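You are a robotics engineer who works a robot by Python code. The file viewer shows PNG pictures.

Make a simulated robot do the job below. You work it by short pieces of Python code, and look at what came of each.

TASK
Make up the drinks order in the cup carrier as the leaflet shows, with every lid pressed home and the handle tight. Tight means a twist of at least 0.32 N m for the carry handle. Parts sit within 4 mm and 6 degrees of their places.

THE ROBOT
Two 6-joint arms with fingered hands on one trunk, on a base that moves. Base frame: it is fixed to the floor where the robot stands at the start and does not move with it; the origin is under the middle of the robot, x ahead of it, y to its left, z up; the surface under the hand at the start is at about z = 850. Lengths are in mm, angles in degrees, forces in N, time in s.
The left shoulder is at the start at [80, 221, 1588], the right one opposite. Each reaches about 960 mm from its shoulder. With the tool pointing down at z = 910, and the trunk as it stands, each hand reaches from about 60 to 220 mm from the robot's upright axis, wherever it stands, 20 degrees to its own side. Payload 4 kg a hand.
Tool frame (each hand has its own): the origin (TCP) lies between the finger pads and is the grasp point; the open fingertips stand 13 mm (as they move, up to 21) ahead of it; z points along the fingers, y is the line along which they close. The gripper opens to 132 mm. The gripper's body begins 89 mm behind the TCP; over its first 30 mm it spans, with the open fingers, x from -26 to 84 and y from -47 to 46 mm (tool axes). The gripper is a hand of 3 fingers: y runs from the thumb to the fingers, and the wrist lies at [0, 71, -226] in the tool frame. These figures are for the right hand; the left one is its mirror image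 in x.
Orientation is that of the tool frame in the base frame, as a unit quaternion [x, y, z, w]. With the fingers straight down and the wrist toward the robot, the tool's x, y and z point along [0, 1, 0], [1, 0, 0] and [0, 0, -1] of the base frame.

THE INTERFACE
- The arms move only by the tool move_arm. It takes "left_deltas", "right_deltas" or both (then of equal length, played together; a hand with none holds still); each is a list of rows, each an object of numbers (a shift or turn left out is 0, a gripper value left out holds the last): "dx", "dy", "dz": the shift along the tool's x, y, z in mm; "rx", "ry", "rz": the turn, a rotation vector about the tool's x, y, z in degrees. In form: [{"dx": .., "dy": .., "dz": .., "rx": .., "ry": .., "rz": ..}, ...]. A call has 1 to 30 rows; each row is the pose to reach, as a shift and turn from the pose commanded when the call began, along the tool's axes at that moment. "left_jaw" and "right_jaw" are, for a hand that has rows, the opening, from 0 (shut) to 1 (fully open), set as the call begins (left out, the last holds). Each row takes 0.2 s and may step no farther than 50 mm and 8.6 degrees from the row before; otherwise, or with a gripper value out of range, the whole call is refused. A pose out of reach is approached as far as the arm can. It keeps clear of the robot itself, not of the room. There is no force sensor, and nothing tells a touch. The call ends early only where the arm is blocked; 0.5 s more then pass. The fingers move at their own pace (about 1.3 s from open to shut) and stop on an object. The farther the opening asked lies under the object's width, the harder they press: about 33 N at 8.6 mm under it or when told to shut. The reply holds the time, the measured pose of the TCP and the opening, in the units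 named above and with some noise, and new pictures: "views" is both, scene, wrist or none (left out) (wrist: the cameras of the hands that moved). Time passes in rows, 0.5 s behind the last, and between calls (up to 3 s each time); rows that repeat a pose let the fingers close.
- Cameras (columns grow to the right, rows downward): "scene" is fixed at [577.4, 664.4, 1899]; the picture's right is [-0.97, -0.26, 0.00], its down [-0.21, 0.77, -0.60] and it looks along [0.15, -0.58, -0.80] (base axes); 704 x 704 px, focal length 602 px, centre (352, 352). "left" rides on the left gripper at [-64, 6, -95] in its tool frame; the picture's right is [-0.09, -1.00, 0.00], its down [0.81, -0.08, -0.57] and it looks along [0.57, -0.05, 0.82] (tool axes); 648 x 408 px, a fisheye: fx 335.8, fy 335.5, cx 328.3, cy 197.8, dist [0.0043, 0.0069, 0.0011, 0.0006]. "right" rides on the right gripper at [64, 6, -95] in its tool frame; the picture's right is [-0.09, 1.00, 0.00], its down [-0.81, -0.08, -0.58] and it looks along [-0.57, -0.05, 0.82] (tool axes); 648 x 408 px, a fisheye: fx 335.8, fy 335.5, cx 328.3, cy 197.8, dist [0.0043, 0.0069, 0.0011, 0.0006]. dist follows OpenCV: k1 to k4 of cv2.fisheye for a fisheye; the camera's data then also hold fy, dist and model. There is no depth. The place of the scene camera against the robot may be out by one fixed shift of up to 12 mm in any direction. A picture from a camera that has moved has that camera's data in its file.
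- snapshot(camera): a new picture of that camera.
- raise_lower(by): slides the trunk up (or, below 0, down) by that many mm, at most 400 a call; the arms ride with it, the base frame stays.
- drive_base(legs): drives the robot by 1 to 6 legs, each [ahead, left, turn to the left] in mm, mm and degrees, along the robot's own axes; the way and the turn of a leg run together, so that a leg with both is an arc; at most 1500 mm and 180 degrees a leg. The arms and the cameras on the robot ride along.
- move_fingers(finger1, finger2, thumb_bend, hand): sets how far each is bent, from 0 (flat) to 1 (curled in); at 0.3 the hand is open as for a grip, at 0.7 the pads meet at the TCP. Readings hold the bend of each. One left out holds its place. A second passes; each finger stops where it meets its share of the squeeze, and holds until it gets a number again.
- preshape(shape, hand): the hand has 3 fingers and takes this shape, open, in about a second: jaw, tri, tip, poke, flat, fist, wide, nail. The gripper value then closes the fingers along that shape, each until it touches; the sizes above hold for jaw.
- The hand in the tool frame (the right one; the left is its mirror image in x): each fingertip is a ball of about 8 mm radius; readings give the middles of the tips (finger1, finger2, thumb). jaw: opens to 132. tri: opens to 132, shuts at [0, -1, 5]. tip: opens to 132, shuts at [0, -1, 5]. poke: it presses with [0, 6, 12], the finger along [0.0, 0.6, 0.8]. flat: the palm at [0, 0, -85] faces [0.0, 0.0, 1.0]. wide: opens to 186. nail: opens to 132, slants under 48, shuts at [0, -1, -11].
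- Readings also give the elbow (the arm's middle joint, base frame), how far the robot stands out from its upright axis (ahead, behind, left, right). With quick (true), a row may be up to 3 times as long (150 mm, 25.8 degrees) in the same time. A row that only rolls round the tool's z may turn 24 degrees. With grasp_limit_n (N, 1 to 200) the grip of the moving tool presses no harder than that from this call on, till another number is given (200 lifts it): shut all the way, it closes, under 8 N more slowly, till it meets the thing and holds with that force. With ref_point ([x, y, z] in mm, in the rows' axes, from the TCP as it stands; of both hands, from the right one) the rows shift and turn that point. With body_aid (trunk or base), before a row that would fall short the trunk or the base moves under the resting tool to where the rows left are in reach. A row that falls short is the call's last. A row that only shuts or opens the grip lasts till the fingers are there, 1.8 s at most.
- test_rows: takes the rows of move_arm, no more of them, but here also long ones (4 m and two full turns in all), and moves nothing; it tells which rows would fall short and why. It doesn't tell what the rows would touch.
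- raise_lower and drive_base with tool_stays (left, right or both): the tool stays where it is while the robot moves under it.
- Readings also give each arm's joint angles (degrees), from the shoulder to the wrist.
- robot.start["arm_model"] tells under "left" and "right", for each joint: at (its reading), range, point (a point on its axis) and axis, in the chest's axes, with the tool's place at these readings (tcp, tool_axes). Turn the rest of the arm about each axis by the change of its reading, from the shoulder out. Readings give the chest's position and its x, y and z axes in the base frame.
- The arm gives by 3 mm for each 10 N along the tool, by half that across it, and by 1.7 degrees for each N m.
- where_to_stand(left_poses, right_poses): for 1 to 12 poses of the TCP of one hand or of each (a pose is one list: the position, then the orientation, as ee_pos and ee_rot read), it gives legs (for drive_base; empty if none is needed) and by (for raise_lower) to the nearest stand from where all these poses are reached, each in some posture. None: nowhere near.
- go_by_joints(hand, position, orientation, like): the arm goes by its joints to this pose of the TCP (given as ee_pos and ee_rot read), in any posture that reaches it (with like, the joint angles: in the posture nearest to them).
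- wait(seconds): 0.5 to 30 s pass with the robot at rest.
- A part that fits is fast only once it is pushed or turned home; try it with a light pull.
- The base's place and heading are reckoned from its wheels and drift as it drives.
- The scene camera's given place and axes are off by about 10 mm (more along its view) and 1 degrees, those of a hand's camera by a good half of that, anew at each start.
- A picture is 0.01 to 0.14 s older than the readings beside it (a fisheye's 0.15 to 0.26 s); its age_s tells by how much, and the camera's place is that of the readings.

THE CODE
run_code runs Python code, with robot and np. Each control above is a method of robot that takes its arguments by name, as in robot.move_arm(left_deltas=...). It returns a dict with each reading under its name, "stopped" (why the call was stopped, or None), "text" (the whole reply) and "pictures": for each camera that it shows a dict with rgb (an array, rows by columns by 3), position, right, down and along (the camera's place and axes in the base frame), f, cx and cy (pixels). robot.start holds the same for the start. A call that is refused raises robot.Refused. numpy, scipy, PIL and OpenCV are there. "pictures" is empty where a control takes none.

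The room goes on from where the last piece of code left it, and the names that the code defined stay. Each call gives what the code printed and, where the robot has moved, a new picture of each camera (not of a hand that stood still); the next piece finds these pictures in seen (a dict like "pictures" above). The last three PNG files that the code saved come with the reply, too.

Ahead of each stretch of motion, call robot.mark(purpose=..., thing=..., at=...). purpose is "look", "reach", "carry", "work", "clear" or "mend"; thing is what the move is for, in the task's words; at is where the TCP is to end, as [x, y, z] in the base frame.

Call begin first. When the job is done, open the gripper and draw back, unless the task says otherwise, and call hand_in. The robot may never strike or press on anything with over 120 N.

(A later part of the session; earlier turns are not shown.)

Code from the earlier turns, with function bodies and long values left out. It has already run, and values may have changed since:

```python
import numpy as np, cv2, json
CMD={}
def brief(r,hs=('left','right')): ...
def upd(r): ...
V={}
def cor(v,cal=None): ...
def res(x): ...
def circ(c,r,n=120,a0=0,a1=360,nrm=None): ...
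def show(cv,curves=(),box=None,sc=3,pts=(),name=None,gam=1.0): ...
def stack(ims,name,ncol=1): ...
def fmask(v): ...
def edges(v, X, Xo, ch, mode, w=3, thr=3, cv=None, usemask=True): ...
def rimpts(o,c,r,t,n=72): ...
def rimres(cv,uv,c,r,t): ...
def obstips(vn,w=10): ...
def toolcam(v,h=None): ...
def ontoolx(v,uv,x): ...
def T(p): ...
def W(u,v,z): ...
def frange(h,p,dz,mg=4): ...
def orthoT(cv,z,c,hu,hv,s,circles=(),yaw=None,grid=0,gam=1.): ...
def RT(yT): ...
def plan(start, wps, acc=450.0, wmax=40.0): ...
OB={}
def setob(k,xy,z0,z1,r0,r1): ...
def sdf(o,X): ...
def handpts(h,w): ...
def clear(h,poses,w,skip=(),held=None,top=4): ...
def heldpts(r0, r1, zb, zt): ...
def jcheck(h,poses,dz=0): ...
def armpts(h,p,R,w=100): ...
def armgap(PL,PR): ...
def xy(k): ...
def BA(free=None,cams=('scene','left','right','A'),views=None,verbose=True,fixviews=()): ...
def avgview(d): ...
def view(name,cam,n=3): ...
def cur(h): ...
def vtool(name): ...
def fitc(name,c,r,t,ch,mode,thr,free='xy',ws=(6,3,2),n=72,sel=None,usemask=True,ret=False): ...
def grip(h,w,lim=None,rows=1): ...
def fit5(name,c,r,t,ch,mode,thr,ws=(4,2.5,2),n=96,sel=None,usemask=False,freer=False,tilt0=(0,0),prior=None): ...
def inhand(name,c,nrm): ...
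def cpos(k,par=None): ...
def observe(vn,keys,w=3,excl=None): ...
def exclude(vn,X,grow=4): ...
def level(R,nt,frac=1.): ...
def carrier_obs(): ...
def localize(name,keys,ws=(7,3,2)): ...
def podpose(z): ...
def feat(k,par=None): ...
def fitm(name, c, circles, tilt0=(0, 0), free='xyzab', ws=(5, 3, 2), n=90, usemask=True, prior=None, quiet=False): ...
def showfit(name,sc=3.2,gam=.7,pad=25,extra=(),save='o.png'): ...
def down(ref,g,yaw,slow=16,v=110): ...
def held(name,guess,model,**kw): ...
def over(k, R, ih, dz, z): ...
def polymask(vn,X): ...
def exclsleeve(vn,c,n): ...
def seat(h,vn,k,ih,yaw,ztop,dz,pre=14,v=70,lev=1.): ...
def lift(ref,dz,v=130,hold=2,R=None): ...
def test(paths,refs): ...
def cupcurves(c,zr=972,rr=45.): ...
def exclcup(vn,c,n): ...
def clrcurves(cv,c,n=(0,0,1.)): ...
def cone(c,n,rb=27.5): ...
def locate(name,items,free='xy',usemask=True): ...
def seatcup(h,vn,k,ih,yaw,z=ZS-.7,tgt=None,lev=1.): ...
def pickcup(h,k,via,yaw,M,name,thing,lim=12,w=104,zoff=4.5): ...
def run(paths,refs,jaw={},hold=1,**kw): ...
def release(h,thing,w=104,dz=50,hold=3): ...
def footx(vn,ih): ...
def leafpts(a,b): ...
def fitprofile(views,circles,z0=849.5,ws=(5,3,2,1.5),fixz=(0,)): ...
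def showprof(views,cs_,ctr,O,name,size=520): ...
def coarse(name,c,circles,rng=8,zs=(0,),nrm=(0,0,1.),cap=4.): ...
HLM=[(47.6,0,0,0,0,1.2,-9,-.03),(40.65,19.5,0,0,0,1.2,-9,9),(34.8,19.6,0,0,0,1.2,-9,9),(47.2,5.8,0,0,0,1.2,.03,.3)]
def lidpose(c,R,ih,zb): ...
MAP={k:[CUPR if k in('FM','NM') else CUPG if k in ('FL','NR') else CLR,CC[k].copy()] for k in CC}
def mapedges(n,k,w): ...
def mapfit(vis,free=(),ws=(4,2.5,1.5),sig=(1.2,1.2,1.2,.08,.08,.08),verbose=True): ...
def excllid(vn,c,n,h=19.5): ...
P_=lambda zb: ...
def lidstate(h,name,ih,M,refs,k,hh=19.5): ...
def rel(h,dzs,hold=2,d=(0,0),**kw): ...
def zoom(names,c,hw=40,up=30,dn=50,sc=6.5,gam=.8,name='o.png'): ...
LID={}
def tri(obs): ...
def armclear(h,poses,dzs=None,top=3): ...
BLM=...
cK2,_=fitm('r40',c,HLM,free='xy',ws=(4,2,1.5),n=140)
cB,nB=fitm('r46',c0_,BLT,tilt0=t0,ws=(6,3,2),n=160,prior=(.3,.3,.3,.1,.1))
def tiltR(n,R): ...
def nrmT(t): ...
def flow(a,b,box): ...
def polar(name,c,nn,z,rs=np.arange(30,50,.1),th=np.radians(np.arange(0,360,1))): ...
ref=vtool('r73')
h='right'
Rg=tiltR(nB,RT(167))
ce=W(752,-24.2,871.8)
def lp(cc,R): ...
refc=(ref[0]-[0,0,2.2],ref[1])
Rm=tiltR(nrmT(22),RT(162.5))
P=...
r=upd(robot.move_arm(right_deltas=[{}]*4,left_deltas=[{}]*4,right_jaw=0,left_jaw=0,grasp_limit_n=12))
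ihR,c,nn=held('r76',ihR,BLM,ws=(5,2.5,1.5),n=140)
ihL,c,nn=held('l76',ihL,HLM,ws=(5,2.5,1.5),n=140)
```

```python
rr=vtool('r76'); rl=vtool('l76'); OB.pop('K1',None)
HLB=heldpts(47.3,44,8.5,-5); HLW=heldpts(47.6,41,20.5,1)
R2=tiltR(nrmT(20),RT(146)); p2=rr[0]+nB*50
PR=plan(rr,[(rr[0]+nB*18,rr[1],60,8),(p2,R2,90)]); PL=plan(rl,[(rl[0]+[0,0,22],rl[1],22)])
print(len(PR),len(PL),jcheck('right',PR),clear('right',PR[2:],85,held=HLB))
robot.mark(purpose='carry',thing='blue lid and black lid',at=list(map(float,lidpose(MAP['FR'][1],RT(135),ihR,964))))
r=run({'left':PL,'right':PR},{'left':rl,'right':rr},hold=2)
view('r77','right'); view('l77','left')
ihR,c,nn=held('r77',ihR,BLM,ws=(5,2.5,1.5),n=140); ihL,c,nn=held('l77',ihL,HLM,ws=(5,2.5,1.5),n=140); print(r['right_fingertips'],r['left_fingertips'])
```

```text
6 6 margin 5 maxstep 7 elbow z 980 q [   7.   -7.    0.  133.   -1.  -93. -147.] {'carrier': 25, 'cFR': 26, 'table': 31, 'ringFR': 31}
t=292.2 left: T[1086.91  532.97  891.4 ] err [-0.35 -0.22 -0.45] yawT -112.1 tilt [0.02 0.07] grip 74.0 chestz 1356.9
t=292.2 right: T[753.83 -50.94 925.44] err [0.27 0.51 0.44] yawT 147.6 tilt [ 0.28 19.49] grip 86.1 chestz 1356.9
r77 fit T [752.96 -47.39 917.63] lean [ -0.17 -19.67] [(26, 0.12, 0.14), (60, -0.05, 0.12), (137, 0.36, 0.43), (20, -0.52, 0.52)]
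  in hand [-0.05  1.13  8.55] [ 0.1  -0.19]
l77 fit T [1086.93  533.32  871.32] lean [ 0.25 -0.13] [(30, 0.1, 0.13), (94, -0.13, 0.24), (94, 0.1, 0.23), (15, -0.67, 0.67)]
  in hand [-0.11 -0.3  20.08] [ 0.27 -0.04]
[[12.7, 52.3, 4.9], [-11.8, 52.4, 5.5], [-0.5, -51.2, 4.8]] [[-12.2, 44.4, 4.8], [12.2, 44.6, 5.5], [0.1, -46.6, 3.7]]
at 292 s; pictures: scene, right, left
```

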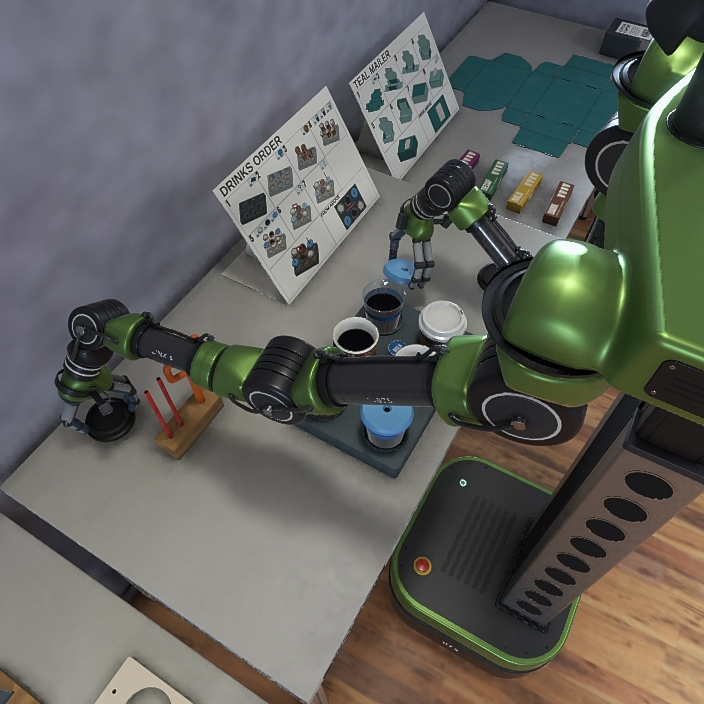

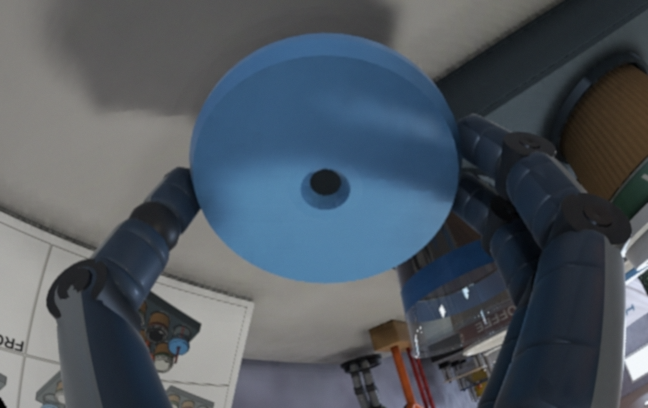

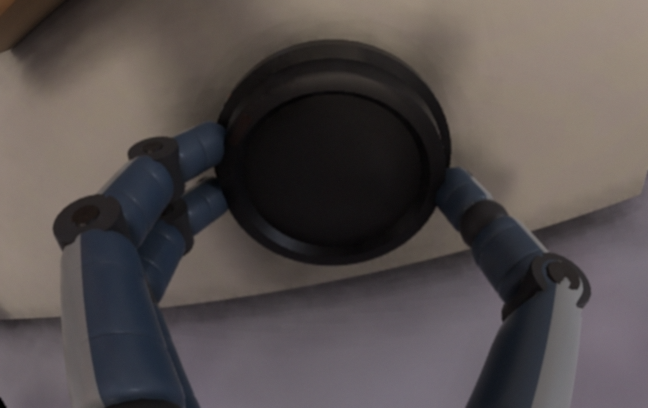

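```python
r=upd(robot.raise_lower(by=90)); brief(r)
view('l78','left'); ihL2,c,nn=held('l78',ihL,HLM,ws=(5,2.5,1.5),n=140)
if r['left_grip_width']>72 and ihL2[0][2]<20.8:
    r=upd(robot.raise_lower(by=142,tool_stays='right')); brief(r)
    view('l79','left'); ihL,c,nn=held('l79',ihL2,HLM,ws=(5,2.5,1.5),n=140)
    view('r79','right'); ihR,c,nn=held('r79',ihR,BLM,ws=(5,2.5,1.5),n=140)
```

```text
t=293.8 stopped=None chest=[358.1, 72.3, 1445.5]
 left: [1186.9  233.7  981.4] yawT=-112.2 tilt=[0.04 0.11] grip=74.0 q=[6.7, 51.4, 0.0, 39.4, -36.0, -72.3, -113.7]
 right: [ 715.3 -244.1 1015.2] yawT=147.7 tilt=[ 5.02 18.77] grip=86.1 q=[7.2, -7.6, 0.0, 133.7, -0.8, -93.2, -147.1]
l78 fit T [1086.83  532.93  960.36] lean [ 0.2  -0.08] [(30, 0.07, 0.1), (93, -0.12, 0.24), (91, 0.15, 0.19), (17, -0.66, 0.66)]
  in hand [-0.06 -0.32 20.15] [ 0.24 -0.02]
t=296.4 stopped=None chest=[358.6, 72.3, 1588.3]
 left: [1186.5  233.4 1123.7] yawT=-112.2 tilt=[0.04 0.11] grip=74.0 q=[6.7, 51.3, 0.0, 39.7, -36.0, -72.4, -113.8]
 right: [ 714.8 -244.  1013.1] yawT=147.7 tilt=[ 5.12 18.8 ] grip=86.1 q=[7.2, -14.3, 0.0, 114.9, -0.8, -67.7, -146.8]
l79 fit T [1086.76  533.7  1103.09] lean [ 0.14 -0.15] [(30, 0.05, 0.08), (94, -0.13, 0.23), (92, 0.13, 0.17), (16, -0.49, 0.49)]
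  in hand [-0.04 -0.33 20.19] [ 0.23 -0.03]
r79 fit T [ 752.34  -47.3  1005.78] lean [ -0.4  -19.88] [(26, 0.16, 0.2), (60, -0.1, 0.17), (115, 0.45, 0.45), (22, -0.42, 0.42)]
  in hand [-0.06  1.16  8.72] [ 0.43 -0.07]
at 296 s; pictures: scene, right, left
```

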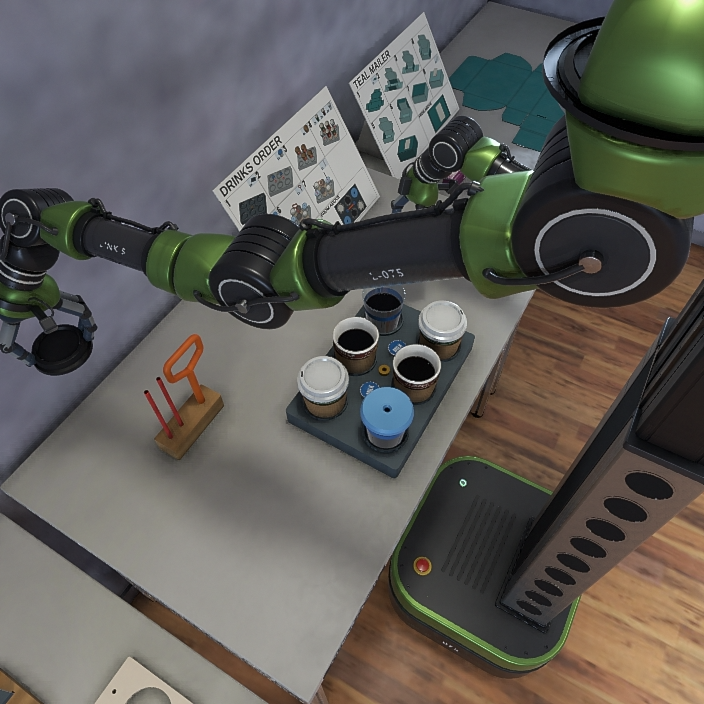

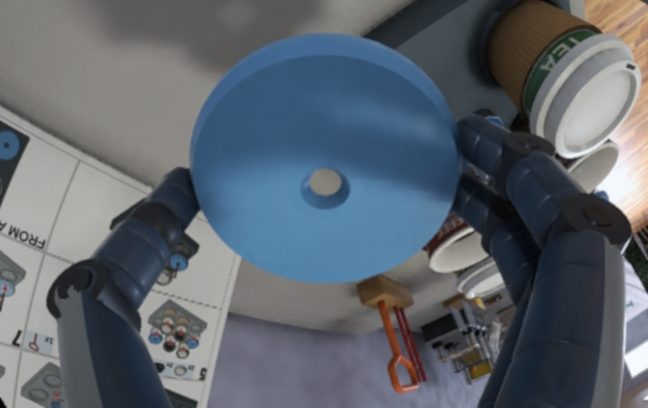

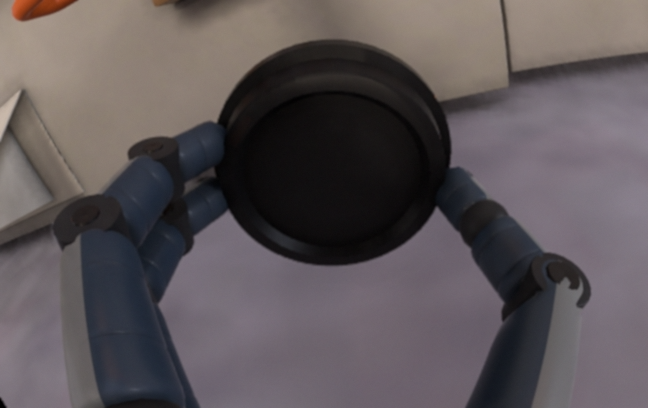

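```python
h='right'; k='FR'; c0=vtool('r79'); yw=136; R1=level(RT(yw),ihR[1],.7); g=lidpose(MAP[k][1],R1,ihR,991)
P=plan(c0,[(g+W(1,-25,12),R1,120,15),(g,R1,70)],acc=350)
print(len(P),jcheck(h,P),clear(h,P,86,held=HLB),clear(h,[(lidpose(MAP[k][1],R1,ihR,961),R1)]*2,102,skip=('cFR',)))
robot.mark(purpose='carry',thing='blue lid',at=list(map(float,lidpose(MAP[k][1],R1,ihR,964))))
r=run({h:P},{h:c0},hold=3)
view('r80','right'); view('s80','scene'); ihR,c,nn=held('r80',ihR,BLM,ws=(4,2,1.5),n=140); excllid('r80',c,nn,13.7)
mapfit({'r80':['nut','m1','m2','NM']})
show(cor(V['r80']),[circ(MAP[k][1],44,120) for k in ('FR','FM','NM')]+[circ(MAP['m1'][1],18.3,60),circ(MAP['m2'][1],18.3,60),circ(MAP['nut'][1],11,40)],None,2.6,name='o.png')
```

```text
7 margin 27 maxstep 10 elbow z 1212 q [ -31.   -7.    0.  105.  -39.  -88. -107.] {'cFR': 18, 'cFM': 32, 'cNR': 36, 'slFM': 50} {'cFM': 21, 'slFM': 27, 'cNR': 30, 'slNR': 40}
t=298.5 right: T[743.21  68.07 999.64] err [-0.26  0.18 -0.08] yawT 135.9 tilt [-0.45 -0.18] grip 86.0 chestz 1588.3
r80 fit T [742.17  68.81 990.89] lean [0.56 0.3 ] [(26, 0.31, 0.31), (60, -0.12, 0.18), (117, 0.14, 0.38), (20, -0.51, 0.51)]
  in hand [0.13 1.23 8.76] [-0.16  0.  ]
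r80 [ 0.38 -0.73  0.53] [-0.04 -0.02 -0.11] [('m2', 28, 0.14), ('NM', 39, 0.23)]
at 299 s; pictures: scene, right, o.png
```

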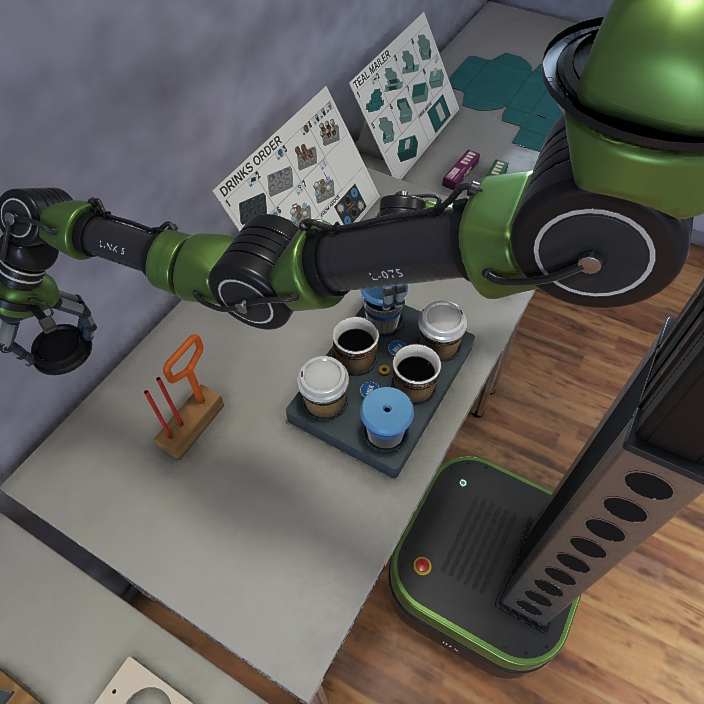

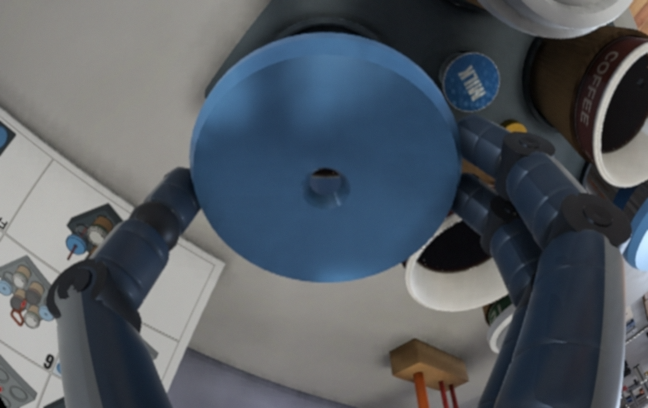

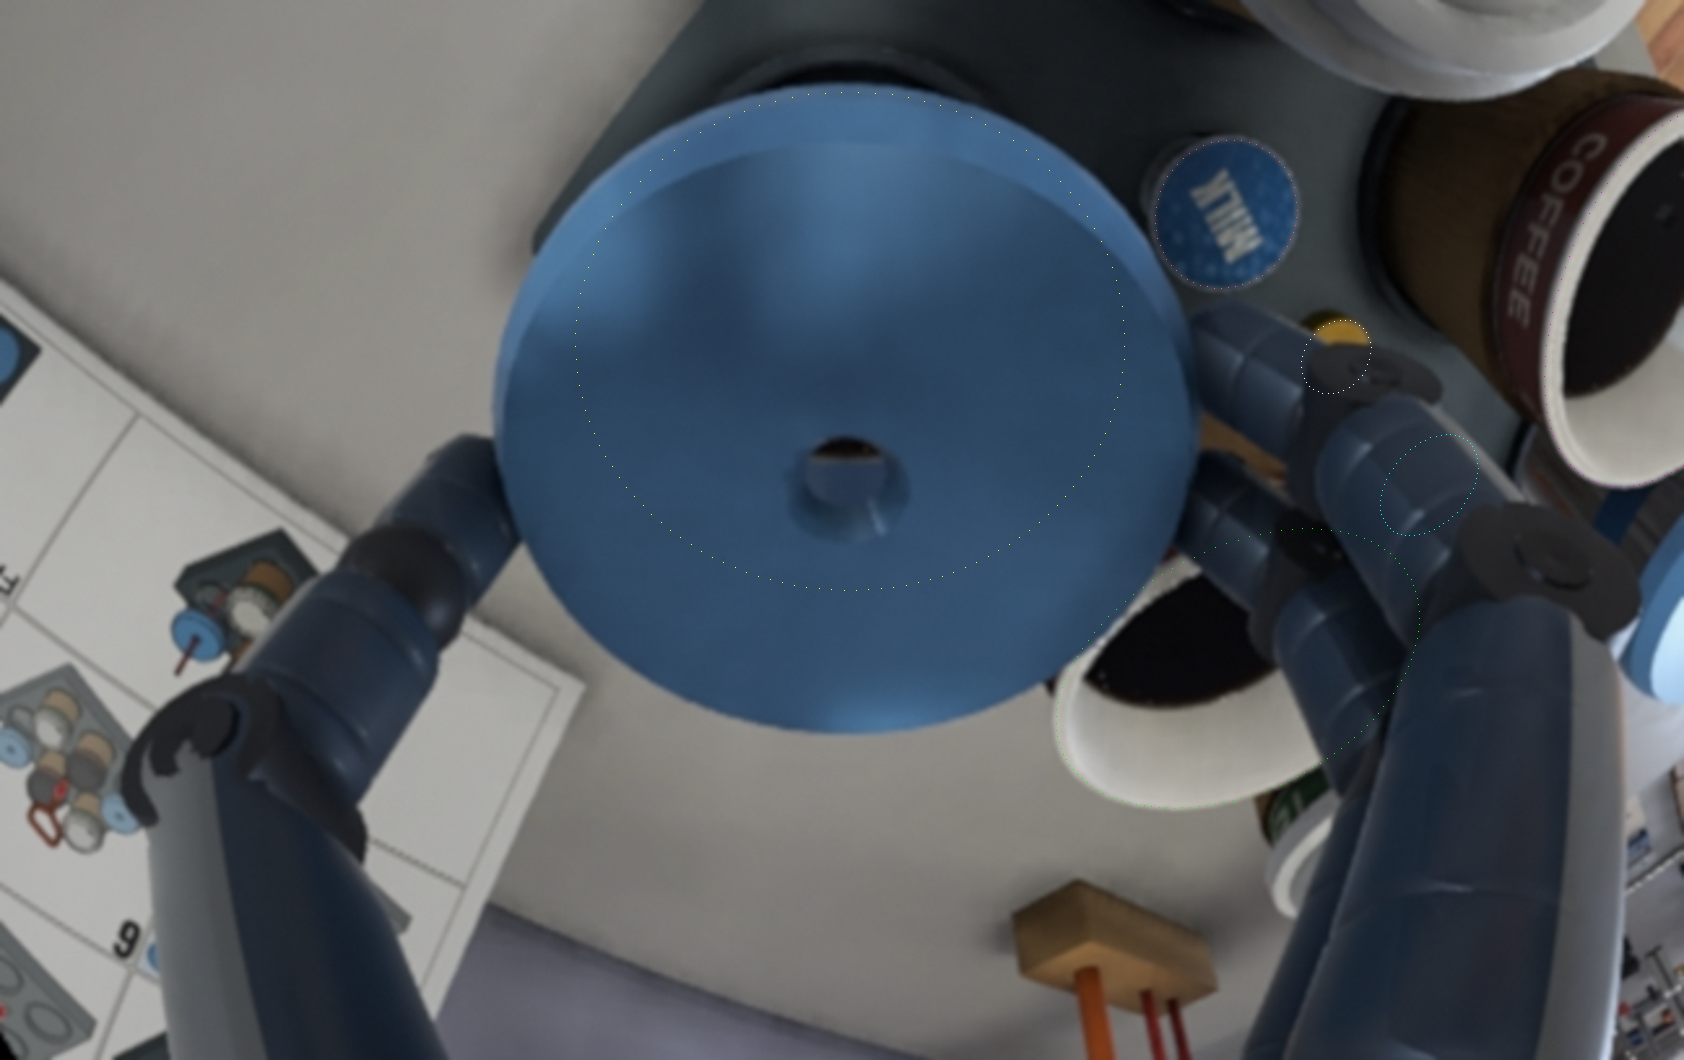

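```python
k='FR'; mapfit({'r80':['m2','NM','FM']}); ref=vtool('r80'); R1=level(RT(136),ihR[1],.8)
P=plan(ref,[(lidpose(MAP[k][1],R1,ihR,977),R1,50,3),(lidpose(MAP[k][1],R1,ihR,963.5),R1,18)])
r=run({h:P},{h:ref},hold=3)
ihR,c,nn=lidstate(h,'r81',ihR,BLM,['m2','NM','FM'],k,13.7)
```

```text
r80 [ 0.31 -0.71  0.74] [ 0.04 -0.02 -0.01] [('m2', 29, 0.23), ('NM', 39, 0.29), ('FM', 26, 0.35)]
t=300.4 right: T[744.28  67.85 972.39] err [ 0.67 -0.07  0.13] yawT 136.0 tilt [ 0.03 -0.07] grip 86.0 chestz 1588.3
  in hand [0.26 1.23 8.82] [-0.36 -0.02]
  lid rel. rim [ 0.28  0.33 -3.34] lean [0.19 0.26] tcp-cmd [0.37 0.44 1.71] corr [-0.39  0.46  1.51] tips [[12.7, 52.3, 4.9], [-11.8, 52.4, 5.5], [-0.5, -51.2, 4.8]] [(27, 0.23, 0.23), (60, -0.06, 0.13), (111, 0.17, 0.47), (20, -0.38, 0.4)]
at 300 s; pictures: scene, right
```

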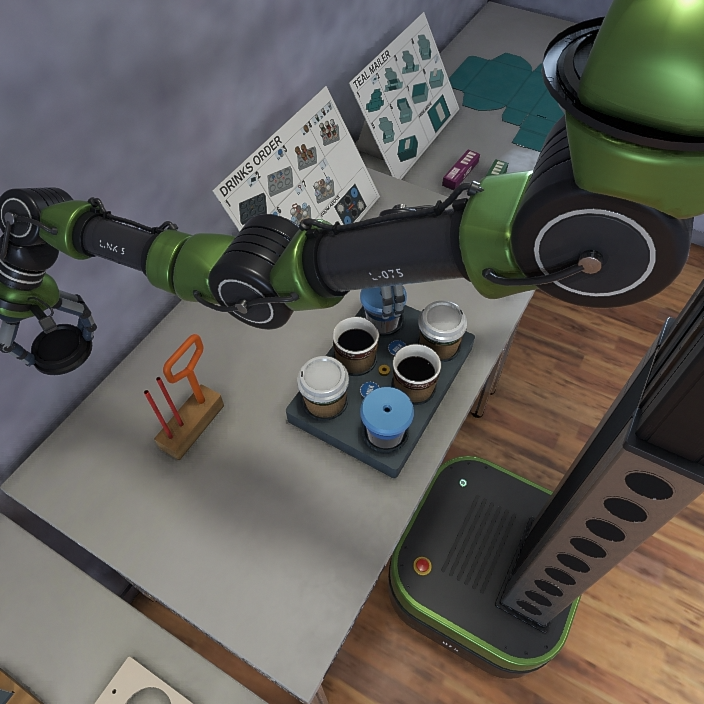

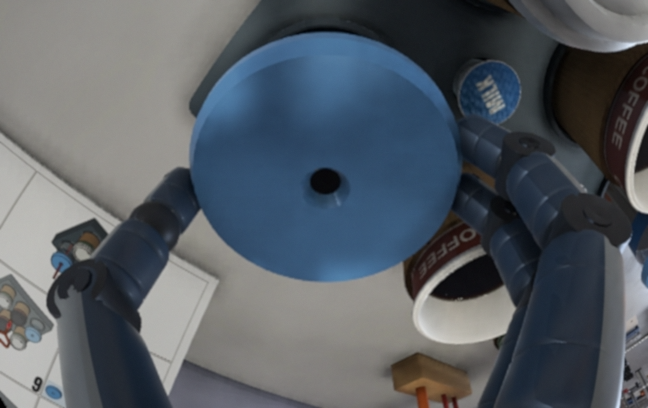

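```python
robot.mark(purpose='work',thing='blue lid',at=list(map(float,CMD[h][0]-[0,0,2])))
r=rel(h,[0,-3,-6,-8.3],hold=3,grasp_limit_n=20); ih2,c,nn=lidstate(h,'r82',ihR,BLM,['m2','NM','FM'],k,13.7); view('s82','scene')
```

```text
t=301.9 right: T[743.54  69.14 970.82] err [-0.07  1.21  6.86] yawT 136.0 tilt [0.15 0.02] grip 83.3 chestz 1585.1
  in hand [0.65 1.23 7.28] [-0.62  0.09]
  lid rel. rim [-0.02  0.04 -4.72] lean [0.17 0.48] tcp-cmd [0.33 0.42 7.11] corr [ 0.31 -0.77  0.21] tips [[12.7, 52.3, 4.9], [-11.2, 51.4, 4.9], [-0.5, -51.2, 4.8]] [(27, 0.14, 0.14), (60, -0.05, 0.13), (97, 0.2, 0.27), (21, -0.29, 0.29)]
at 302 s; pictures: scene
```

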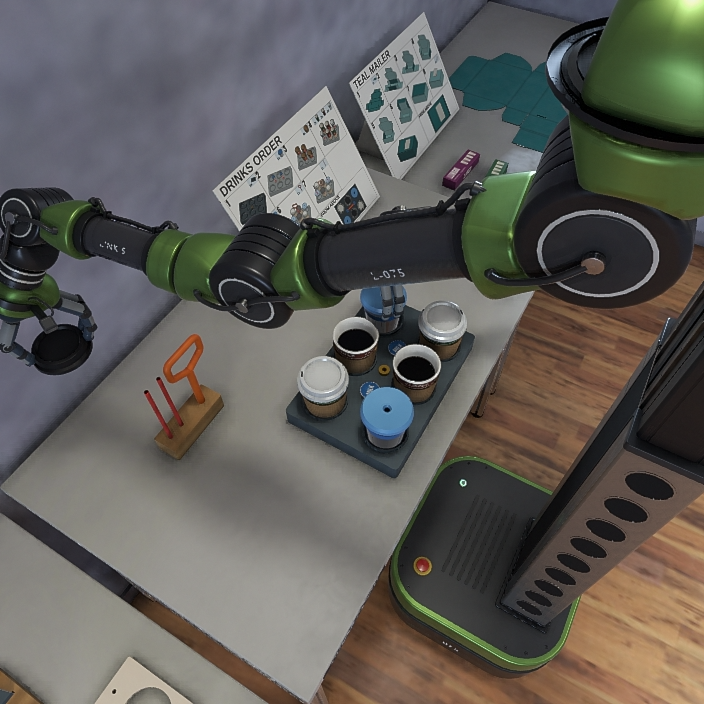

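```python
r=rel(h,[5,10,14,16.5],hold=3)
ihR,c,nn=lidstate(h,'r83',ihR,BLM,['m2','NM','FM'],k,13.7); view('s83','scene'); zoom(['s82','s83'],MAP[k][1],sc=10)
```

```text
t=303.5 right: T[744.54  69.52 980.26] err [ 0.93  1.6  -0.2 ] yawT 135.9 tilt [ 0.02 -0.  ] grip 83.3 chestz 1586.5
  in hand [0.38 1.26 8.76] [-0.46 -0.02]
  lid rel. rim [0.3  0.87 2.81] lean [0.23 0.27] tcp-cmd [ 0.5   1.03 -0.39] corr [-0.55 -0.65 -0.28] tips [[12.7, 52.3, 4.9], [-11.2, 51.4, 4.9], [-0.5, -51.2, 4.8]] [(26, 0.18, 0.18), (60, -0.05, 0.12), (108, 0.15, 0.29), (20, -0.42, 0.42)]
at 303 s; pictures: scene, right, o.png
```

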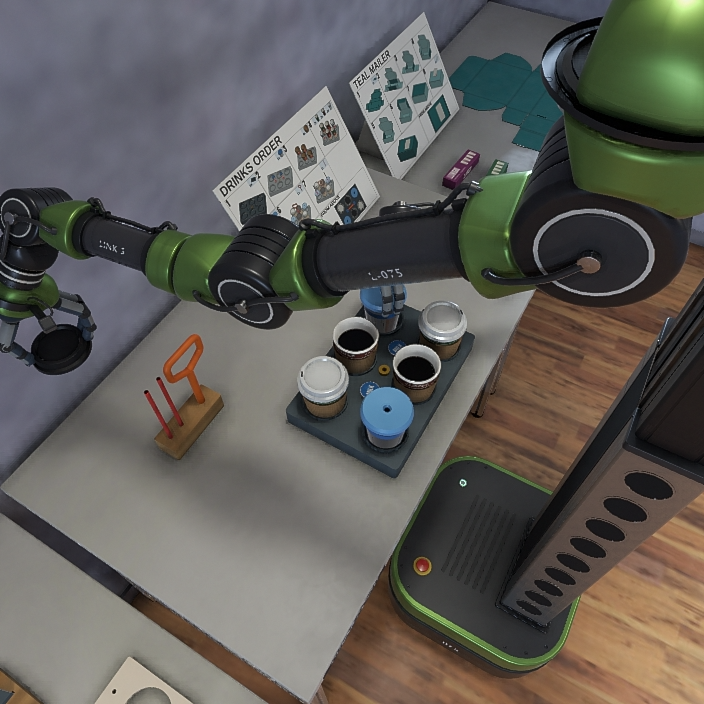

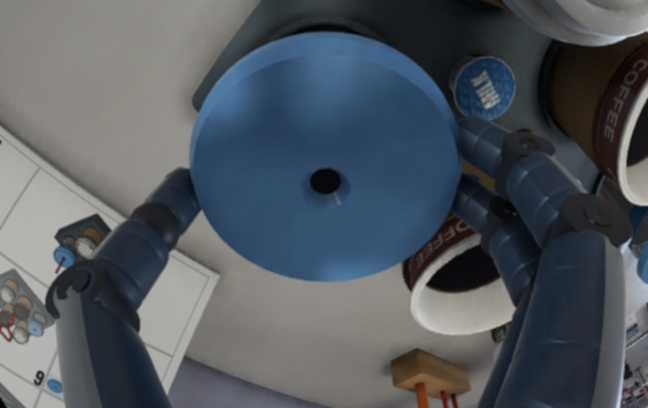

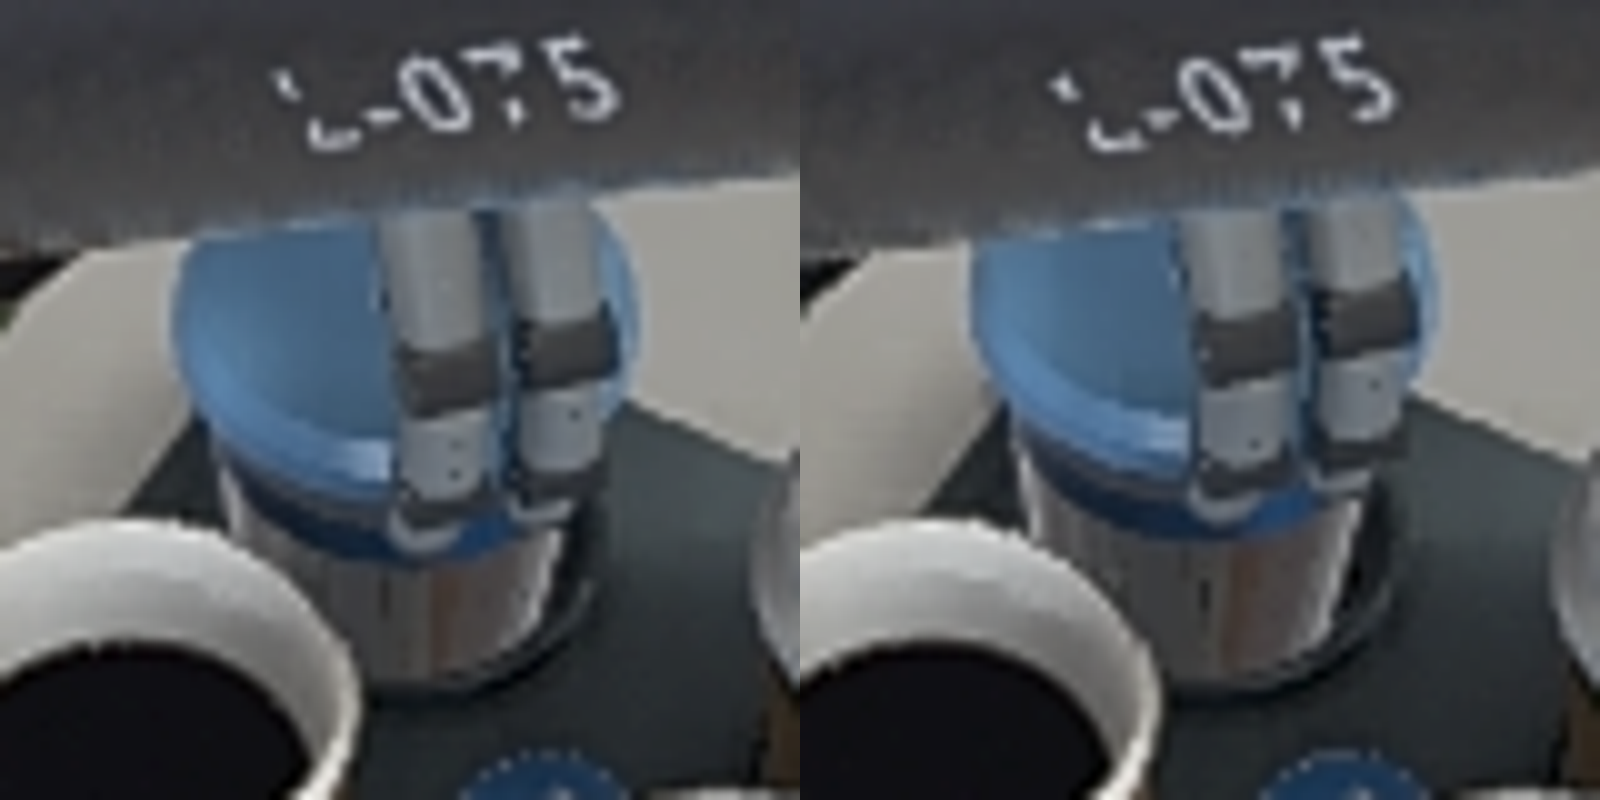

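```python
r=rel(h,[-4.5,-8.3],hold=1,d=(-0.3,-1.2))
setob('cFR',W(742.6,68.4,0),855,978,34,48)
r=release(h,'blue lid',w=102,dz=46)
view('r84','right'); mapfit({'r84':['m2','NM','nut','m1']},verbose=False)
LID['FR'],nn=fitm('r84',W(742.6,68.4,963.5),BLM,ws=(4,2,1.5),n=140)
view('l84','left'); ihL,c,nn=held('l84',ihL,HLM,ws=(5,2.5,1.5),n=140)
rr=vtool('r84'); rl=vtool('l84'); HLW=heldpts(47.6,41,20.5,1)
print(frange('left',lidpose(MAP['FM'][1],RT(-160),ihL,992.5),0))
ywL=-155; RL=level(RT(ywL),ihL[1],.7); gL=lidpose(MAP['FM'][1],RL,ihL,992.5)
PL=plan(rl,[(W(880,345,1116),-135,190,60),(gL+[0,0,14],RL,190,12),(gL,RL,60)])
for ywR in (75,80):
    gR=cK2+[0,0,62]
    PR=plan(rr,[(W(700,-60,1005),118,200,50),(gR+W(8,0,16),ywR,180,12),(gR,ywR,70)])
    print(len(PR),len(PL),jcheck('right',PR),jcheck('left',PL)); print(clear('right',PR,106),clear('left',PL,74,held=HLW,top=5),armclear('left',PL),armgap(PL,PR))
    print(test({'left':PL,'right':PR},{'left':rl,'right':rr})[:250])
```

```text
t=304.2 right: T[743.59  67.83 971.43] err [ 0.28  1.1  -0.73] yawT 136.0 tilt [0.03 0.06] grip 83.3 chestz 1586.6
t=306.8 right: T[ 742.96   67.61 1018.38] err [-0.62 -0.22  0.95] yawT 136.0 tilt [0.   0.08] grip 100.2 chestz 1588.0
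r84 fit T [743.    68.22 964.15] lean [0.83 0.16] [(27, 0.07, 0.11), (48, -0.05, 0.09), (136, 0.29, 0.34), (44, -0.1, 0.21)]
l84 fit T [1086.91  533.68 1102.79] lean [ 0.23 -0.13] [(30, 0.08, 0.09), (94, -0.12, 0.23), (91, 0.12, 0.19), (16, -0.5, 0.5)]
  in hand [-0.04 -0.32 20.19] [ 0.24 -0.02]
60..140 160..-110
12 16 margin 26 maxstep 6 elbow z 1211 q [ 19. -25.   0. 105. -41. -80. -86.] margin 25 maxstep 12 elbow z 1212 q [ -40.   -3.    0.  104.  -36.  -83. -116.]
{'cFR': 18, 'cNR': 21, 'K2': 34, 'cFM': 45} {'cFL': 22, 'cFM': 22, 'cFR': 24, 'handle': 33, 'cNM': 45} {'wall': 90, 'cFM': 165, 'cFL': 166} 192
ok
12 16 margin 26 maxstep 6 elbow z 1211 q [ 19. -26.   0. 106. -41. -77. -90.] margin 25 maxstep 12 elbow z 1212 q [ -40.   -3.    0.  104.  -36.  -83. -116.]
{'cFR': 18, 'cNR': 21, 'K2': 34, 'cFM': 45} {'cFL': 22, 'cFM': 22, 'cFR': 24, 'handle': 33, 'cNM': 45} {'wall': 90, 'cFM': 165, 'cFL': 166} 193
ok
at 307 s; pictures: scene, right
```

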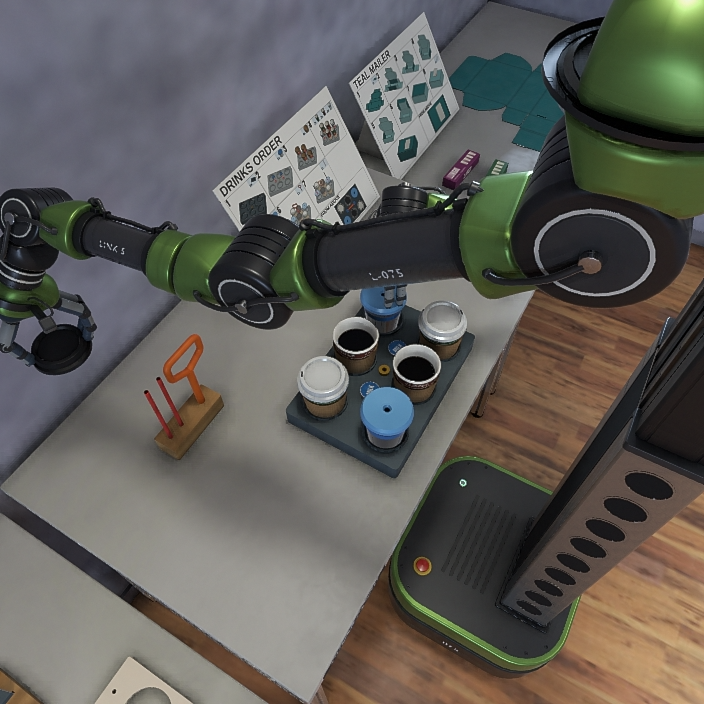

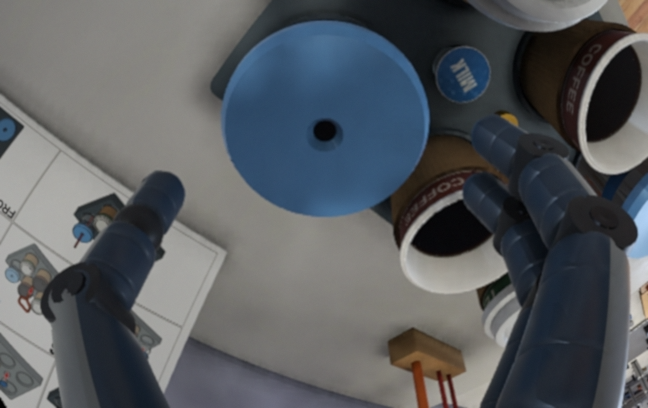

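```python
ywR=78; gR=cK2+[0,0,62]
PR=plan(rr,[(W(700,-65,1016),118,200,50),(gR+W(8,0,16),ywR,180,12),(gR,ywR,70)])
print(clear('right',PR,106))
robot.mark(purpose='carry',thing='black lid',at=list(map(float,lidpose(MAP['FM'][1],RL,ihL,964))))
r=run({'left':PL,'right':PR},{'left':rl,'right':rr},jaw={'right':108},hold=3)
view('l85','left'); view('r85','right'); view('s85','scene')
ihL,c,nn=held('l85',ihL,HLM,ws=(4,2,1.5),n=140); excllid('l85',c,nn)
show(cor(V['l85']),[circ(MAP[k][1],44,120) for k in ('FM','NM')]+[circ(MAP['m1'][1],18.3,60),circ(MAP['m2'][1],18.3,60),circ(MAP['nut'][1],11,40)],None,2.6,name='o.png')
```

```text
{'cFR': 24, 'cNR': 26, 'K2': 34, 'cFM': 45}
t=311.7 left: T[ 742.88  180.87 1013.15] err [ 1.38 -2.66  0.45] yawT -154.7 tilt [ 0.07 -0.26] grip 73.9 chestz 1586.8
t=311.7 right: T[ 582.65 -193.46  914.84] err [ 0.75 -2.18  3.34] yawT 78.1 tilt [ 0.38 -0.2 ] grip 106.0 chestz 1586.8
l85 fit T [743.3  180.55 992.81] lean [0.19 0.59] [(29, -0.02, 0.23), (92, -0.12, 0.31), (93, 0.19, 0.27), (15, -0.63, 0.63)]
  in hand [ 0.36 -0.26 20.34] [-0.18 -0.38]
at 312 s; pictures: scene, right, left, o.png
```

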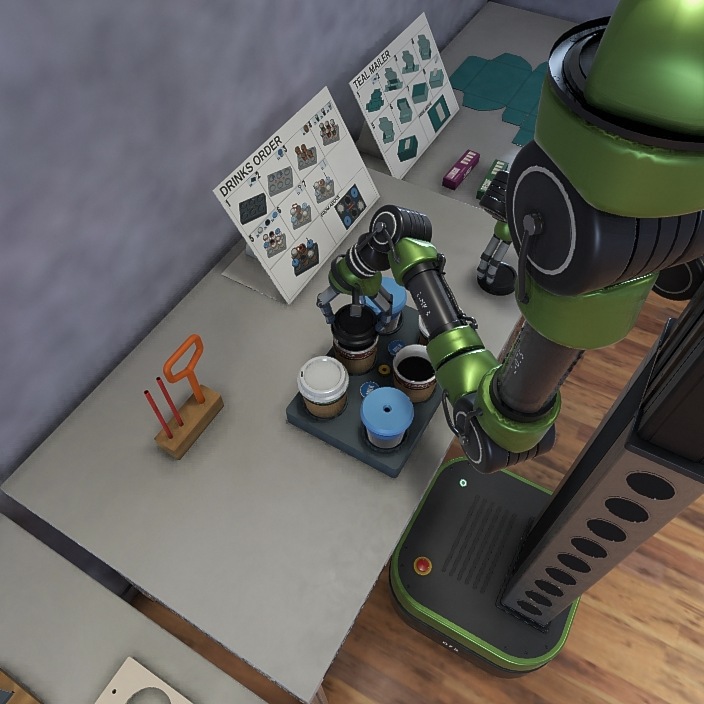

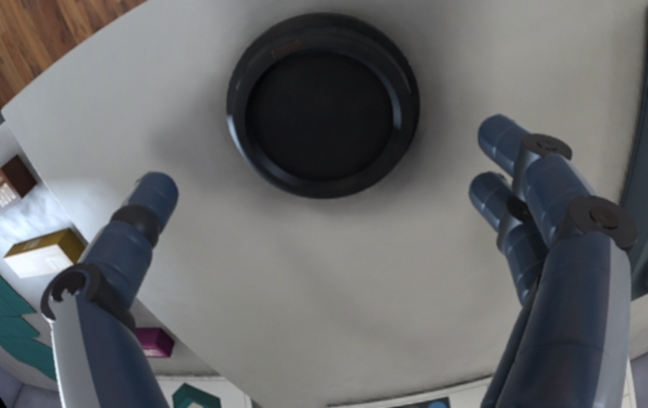

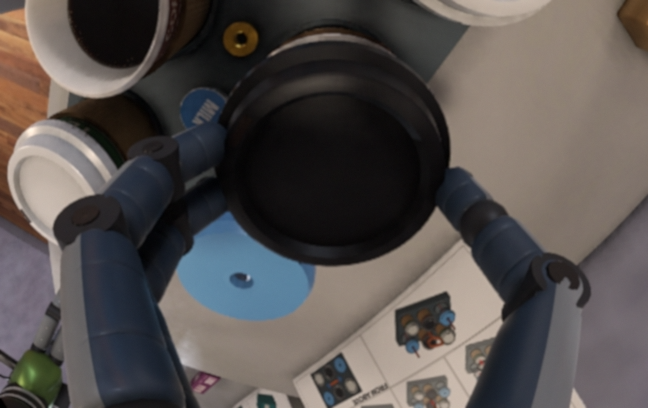

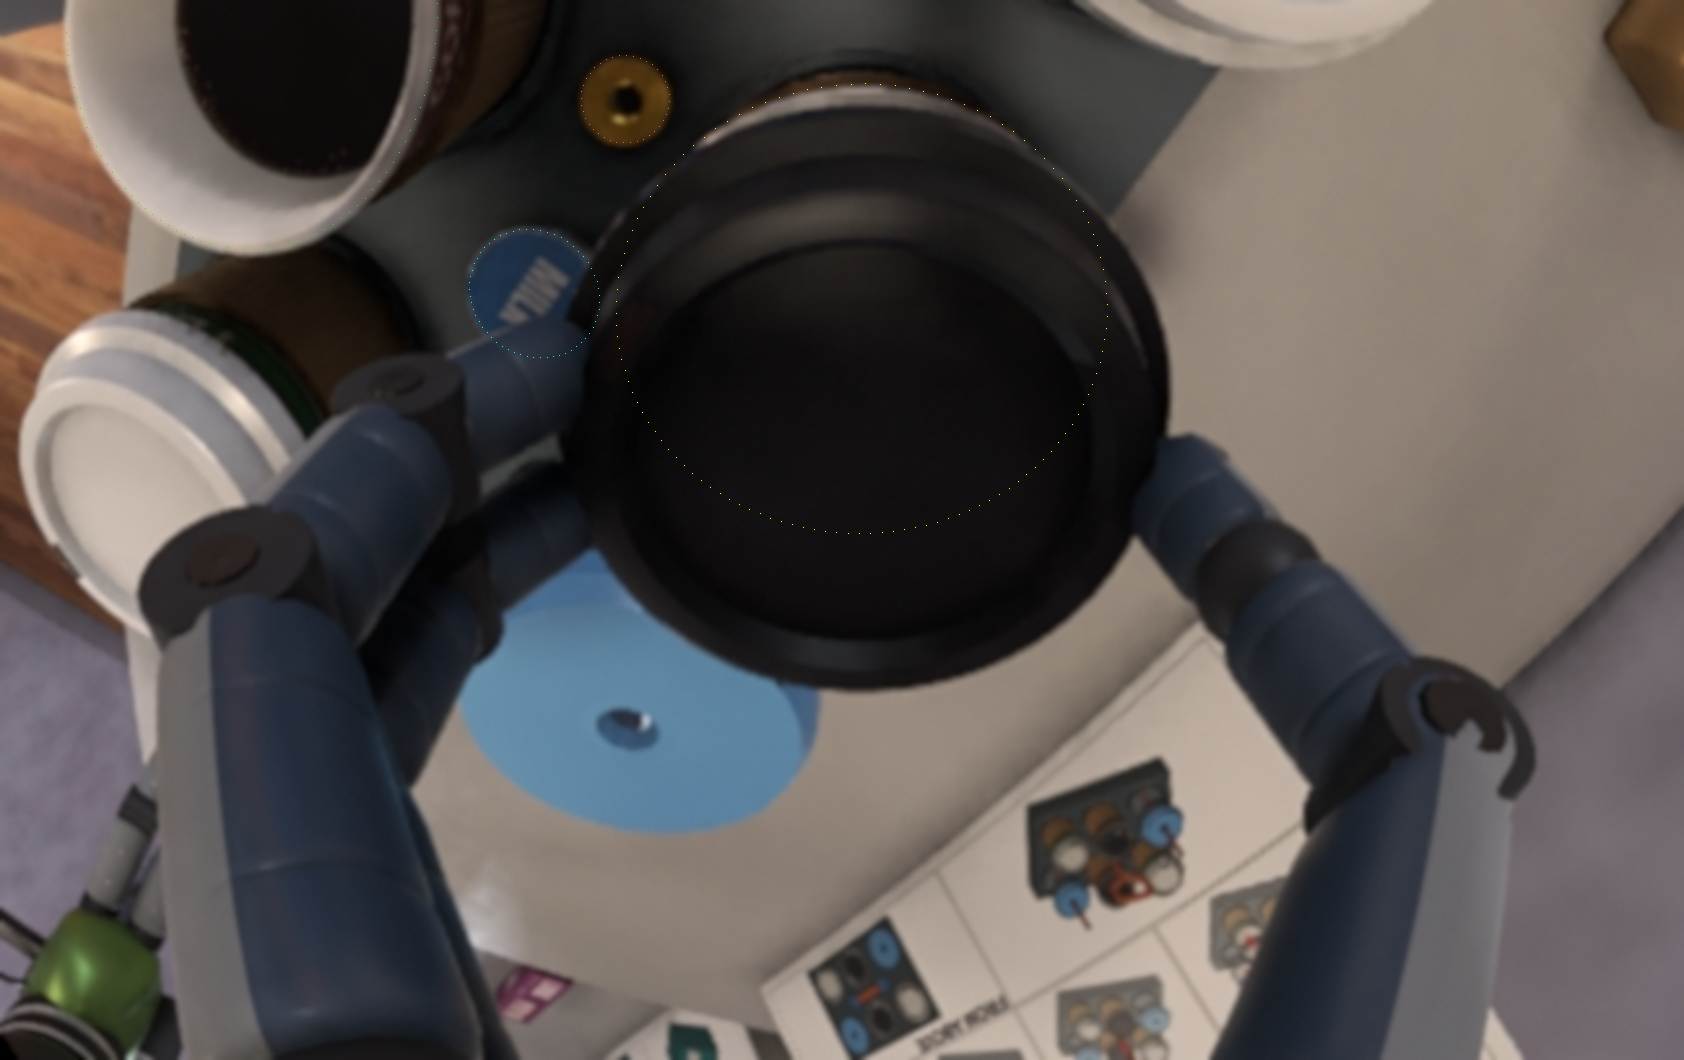

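```python
k='FM'; mapfit({'l85':['nut','m2','NM','FM']}); rl=vtool('l85'); R1=level(RT(-155),ihL[1],.6)
cK2,_=fitm('r85',cK2,HLM,free='xyz',ws=(5,2.5,1.5),n=140); rr=vtool('r85'); gR=cK2+[0,0,20.2]
PL=plan(rl,[(lidpose(MAP[k][1],R1,ihL,977),R1,50,3),(lidpose(MAP[k][1],R1,ihL,964),R1,18)])
PR=down(rr,gR,78)
r=run({'left':PL,'right':PR},{'left':rl,'right':rr},hold=3)
ihL,c,nn=lidstate('left','l86',ihL,HLM,['nut','m2','NM'],k)
view('r86','right'); ihR,c,nn=held('r86',(np.array([0,0,20.2]),np.array([0,0,-1.])),HLM,ws=(5,2.5,1.5),n=140)
```

```text
l85 [-0.18  0.7   0.83] [-0.02  0.03 -0.18] [('nut', 15, 0.19), ('m2', 17, 0.13), ('NM', 43, 0.14), ('FM', 8, 0.36)]
r85 fit T [ 581.   -193.55  849.36] lean [0. 0.] [(22, 0.25, 0.25), (116, -0.13, 0.22), (93, 0.18, 0.27), (34, -0.2, 0.26)]
t=313.6 left: T[741.94 183.77 984.25] err [ 0.57 -0.02 -0.09] yawT -155.0 tilt [0.03 0.23] grip 73.8 chestz 1586.8
t=313.6 right: T[ 581.48 -192.25  869.01] err [ 0.48  1.31 -0.55] yawT 78.0 tilt [0.01 0.27] grip 106.0 chestz 1586.8
  in hand [ 0.31 -0.1  19.92] [-0.07 -0.76]
  lid rel. rim [ 0.35  0.67 -4.21] lean [0.61 0.17] tcp-cmd [0.56 0.68 0.25] corr [-0.    0.76  0.31] tips [[-12.2, 44.4, 4.8], [12.2, 44.6, 5.5], [0.1, -46.6, 3.7]] [(26, 0.12, 0.34), (87, -0.09, 0.28), (98, 0.07, 0.23), (15, -0.35, 0.45)]
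r86 fit T [ 581.18 -193.35  849.51] lean [0.61 0.4 ] [(26, 0.14, 0.14), (122, -0.1, 0.2), (103, 0.16, 0.25), (25, -0.65, 0.65)]
  in hand [ 0.05 -1.23 19.49] [-0.47  0.78]
at 314 s; pictures: scene, right, left
```

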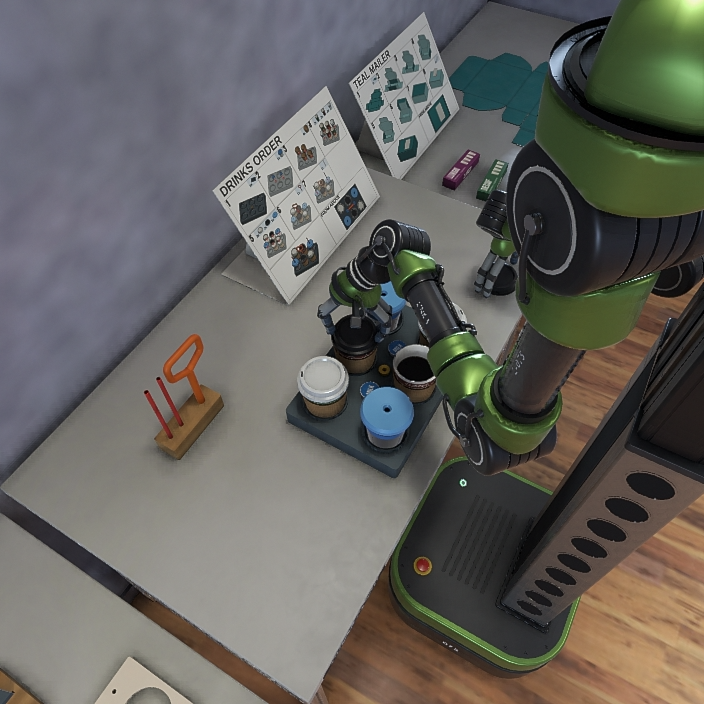

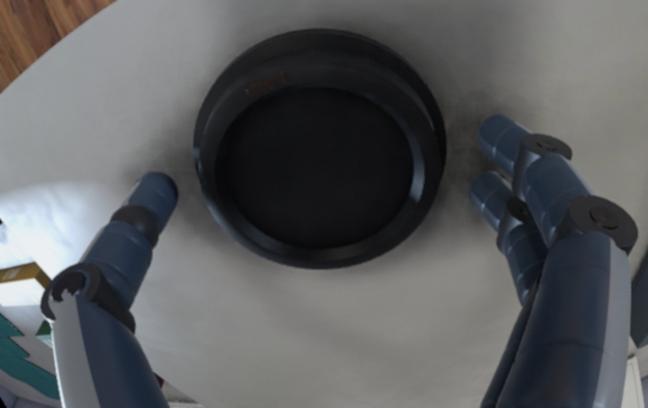

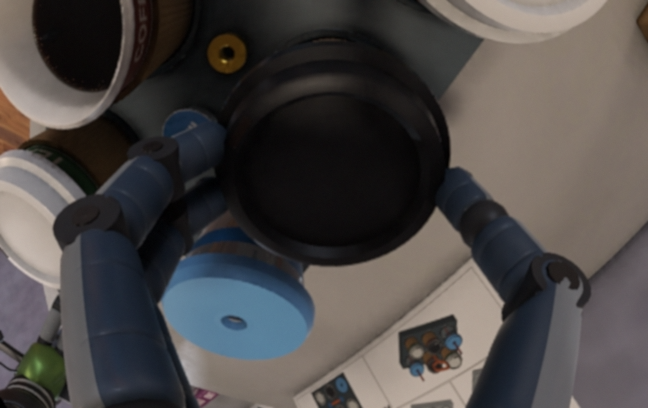

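```python
h='left'; refs=['nut','m2','NM']
robot.mark(purpose='work',thing='black lid',at=list(map(float,CMD[h][0]-[0,0,2])))
r=rel(h,[-3,-6,-8.7],hold=3); _=lidstate(h,'l87',ihL,HLM,refs,k); view('s87','scene')
r=rel(h,[5,10,14,17],hold=3); ihL,c,nn=lidstate(h,'l88',ihL,HLM,refs,k); view('s88','scene'); zoom(['s87','s88'],MAP[k][1],sc=10,gam=.6)
```

```text
t=315.0 left: T[741.89 183.3  982.1 ] err [ 0.52 -0.49  6.46] yawT -155.1 tilt [-0.16  0.01] grip 73.5 chestz 1587.8
  in hand [ 0.19  0.15 19.01] [ 0.15 -0.7 ]
  lid rel. rim [ 0.35  0.04 -5.22] lean [0.81 0.17] tcp-cmd [0.89 0.13 7.04] corr [0.3  0.69 0.52] tips [[-12.2, 45.2, 4.0], [12.2, 44.6, 5.5], [0.1, -46.6, 3.7]] [(27, 0.19, 0.39), (92, -0.13, 0.29), (94, 0.13, 0.29), (14, -0.33, 0.39)]
t=316.5 left: T[742.79 183.45 989.72] err [ 1.43 -0.35 -2.92] yawT -155.0 tilt [0.08 0.31] grip 73.5 chestz 1587.4
  in hand [ 0.36 -0.05 20.05] [-0.29 -0.79]
  lid rel. rim [0.44 0.58 1.98] lean [0.53 0.33] tcp-cmd [ 0.67  0.64 -1.73] corr [-0.69  1.09  1.16] tips [[-12.2, 43.8, 5.4], [12.2, 44.6, 5.5], [0.1, -46.6, 3.7]] [(27, 0.06, 0.42), (85, -0.16, 0.33), (99, 0.09, 0.31), (15, -0.42, 0.44)]
at 317 s; pictures: scene, left, o.png
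```

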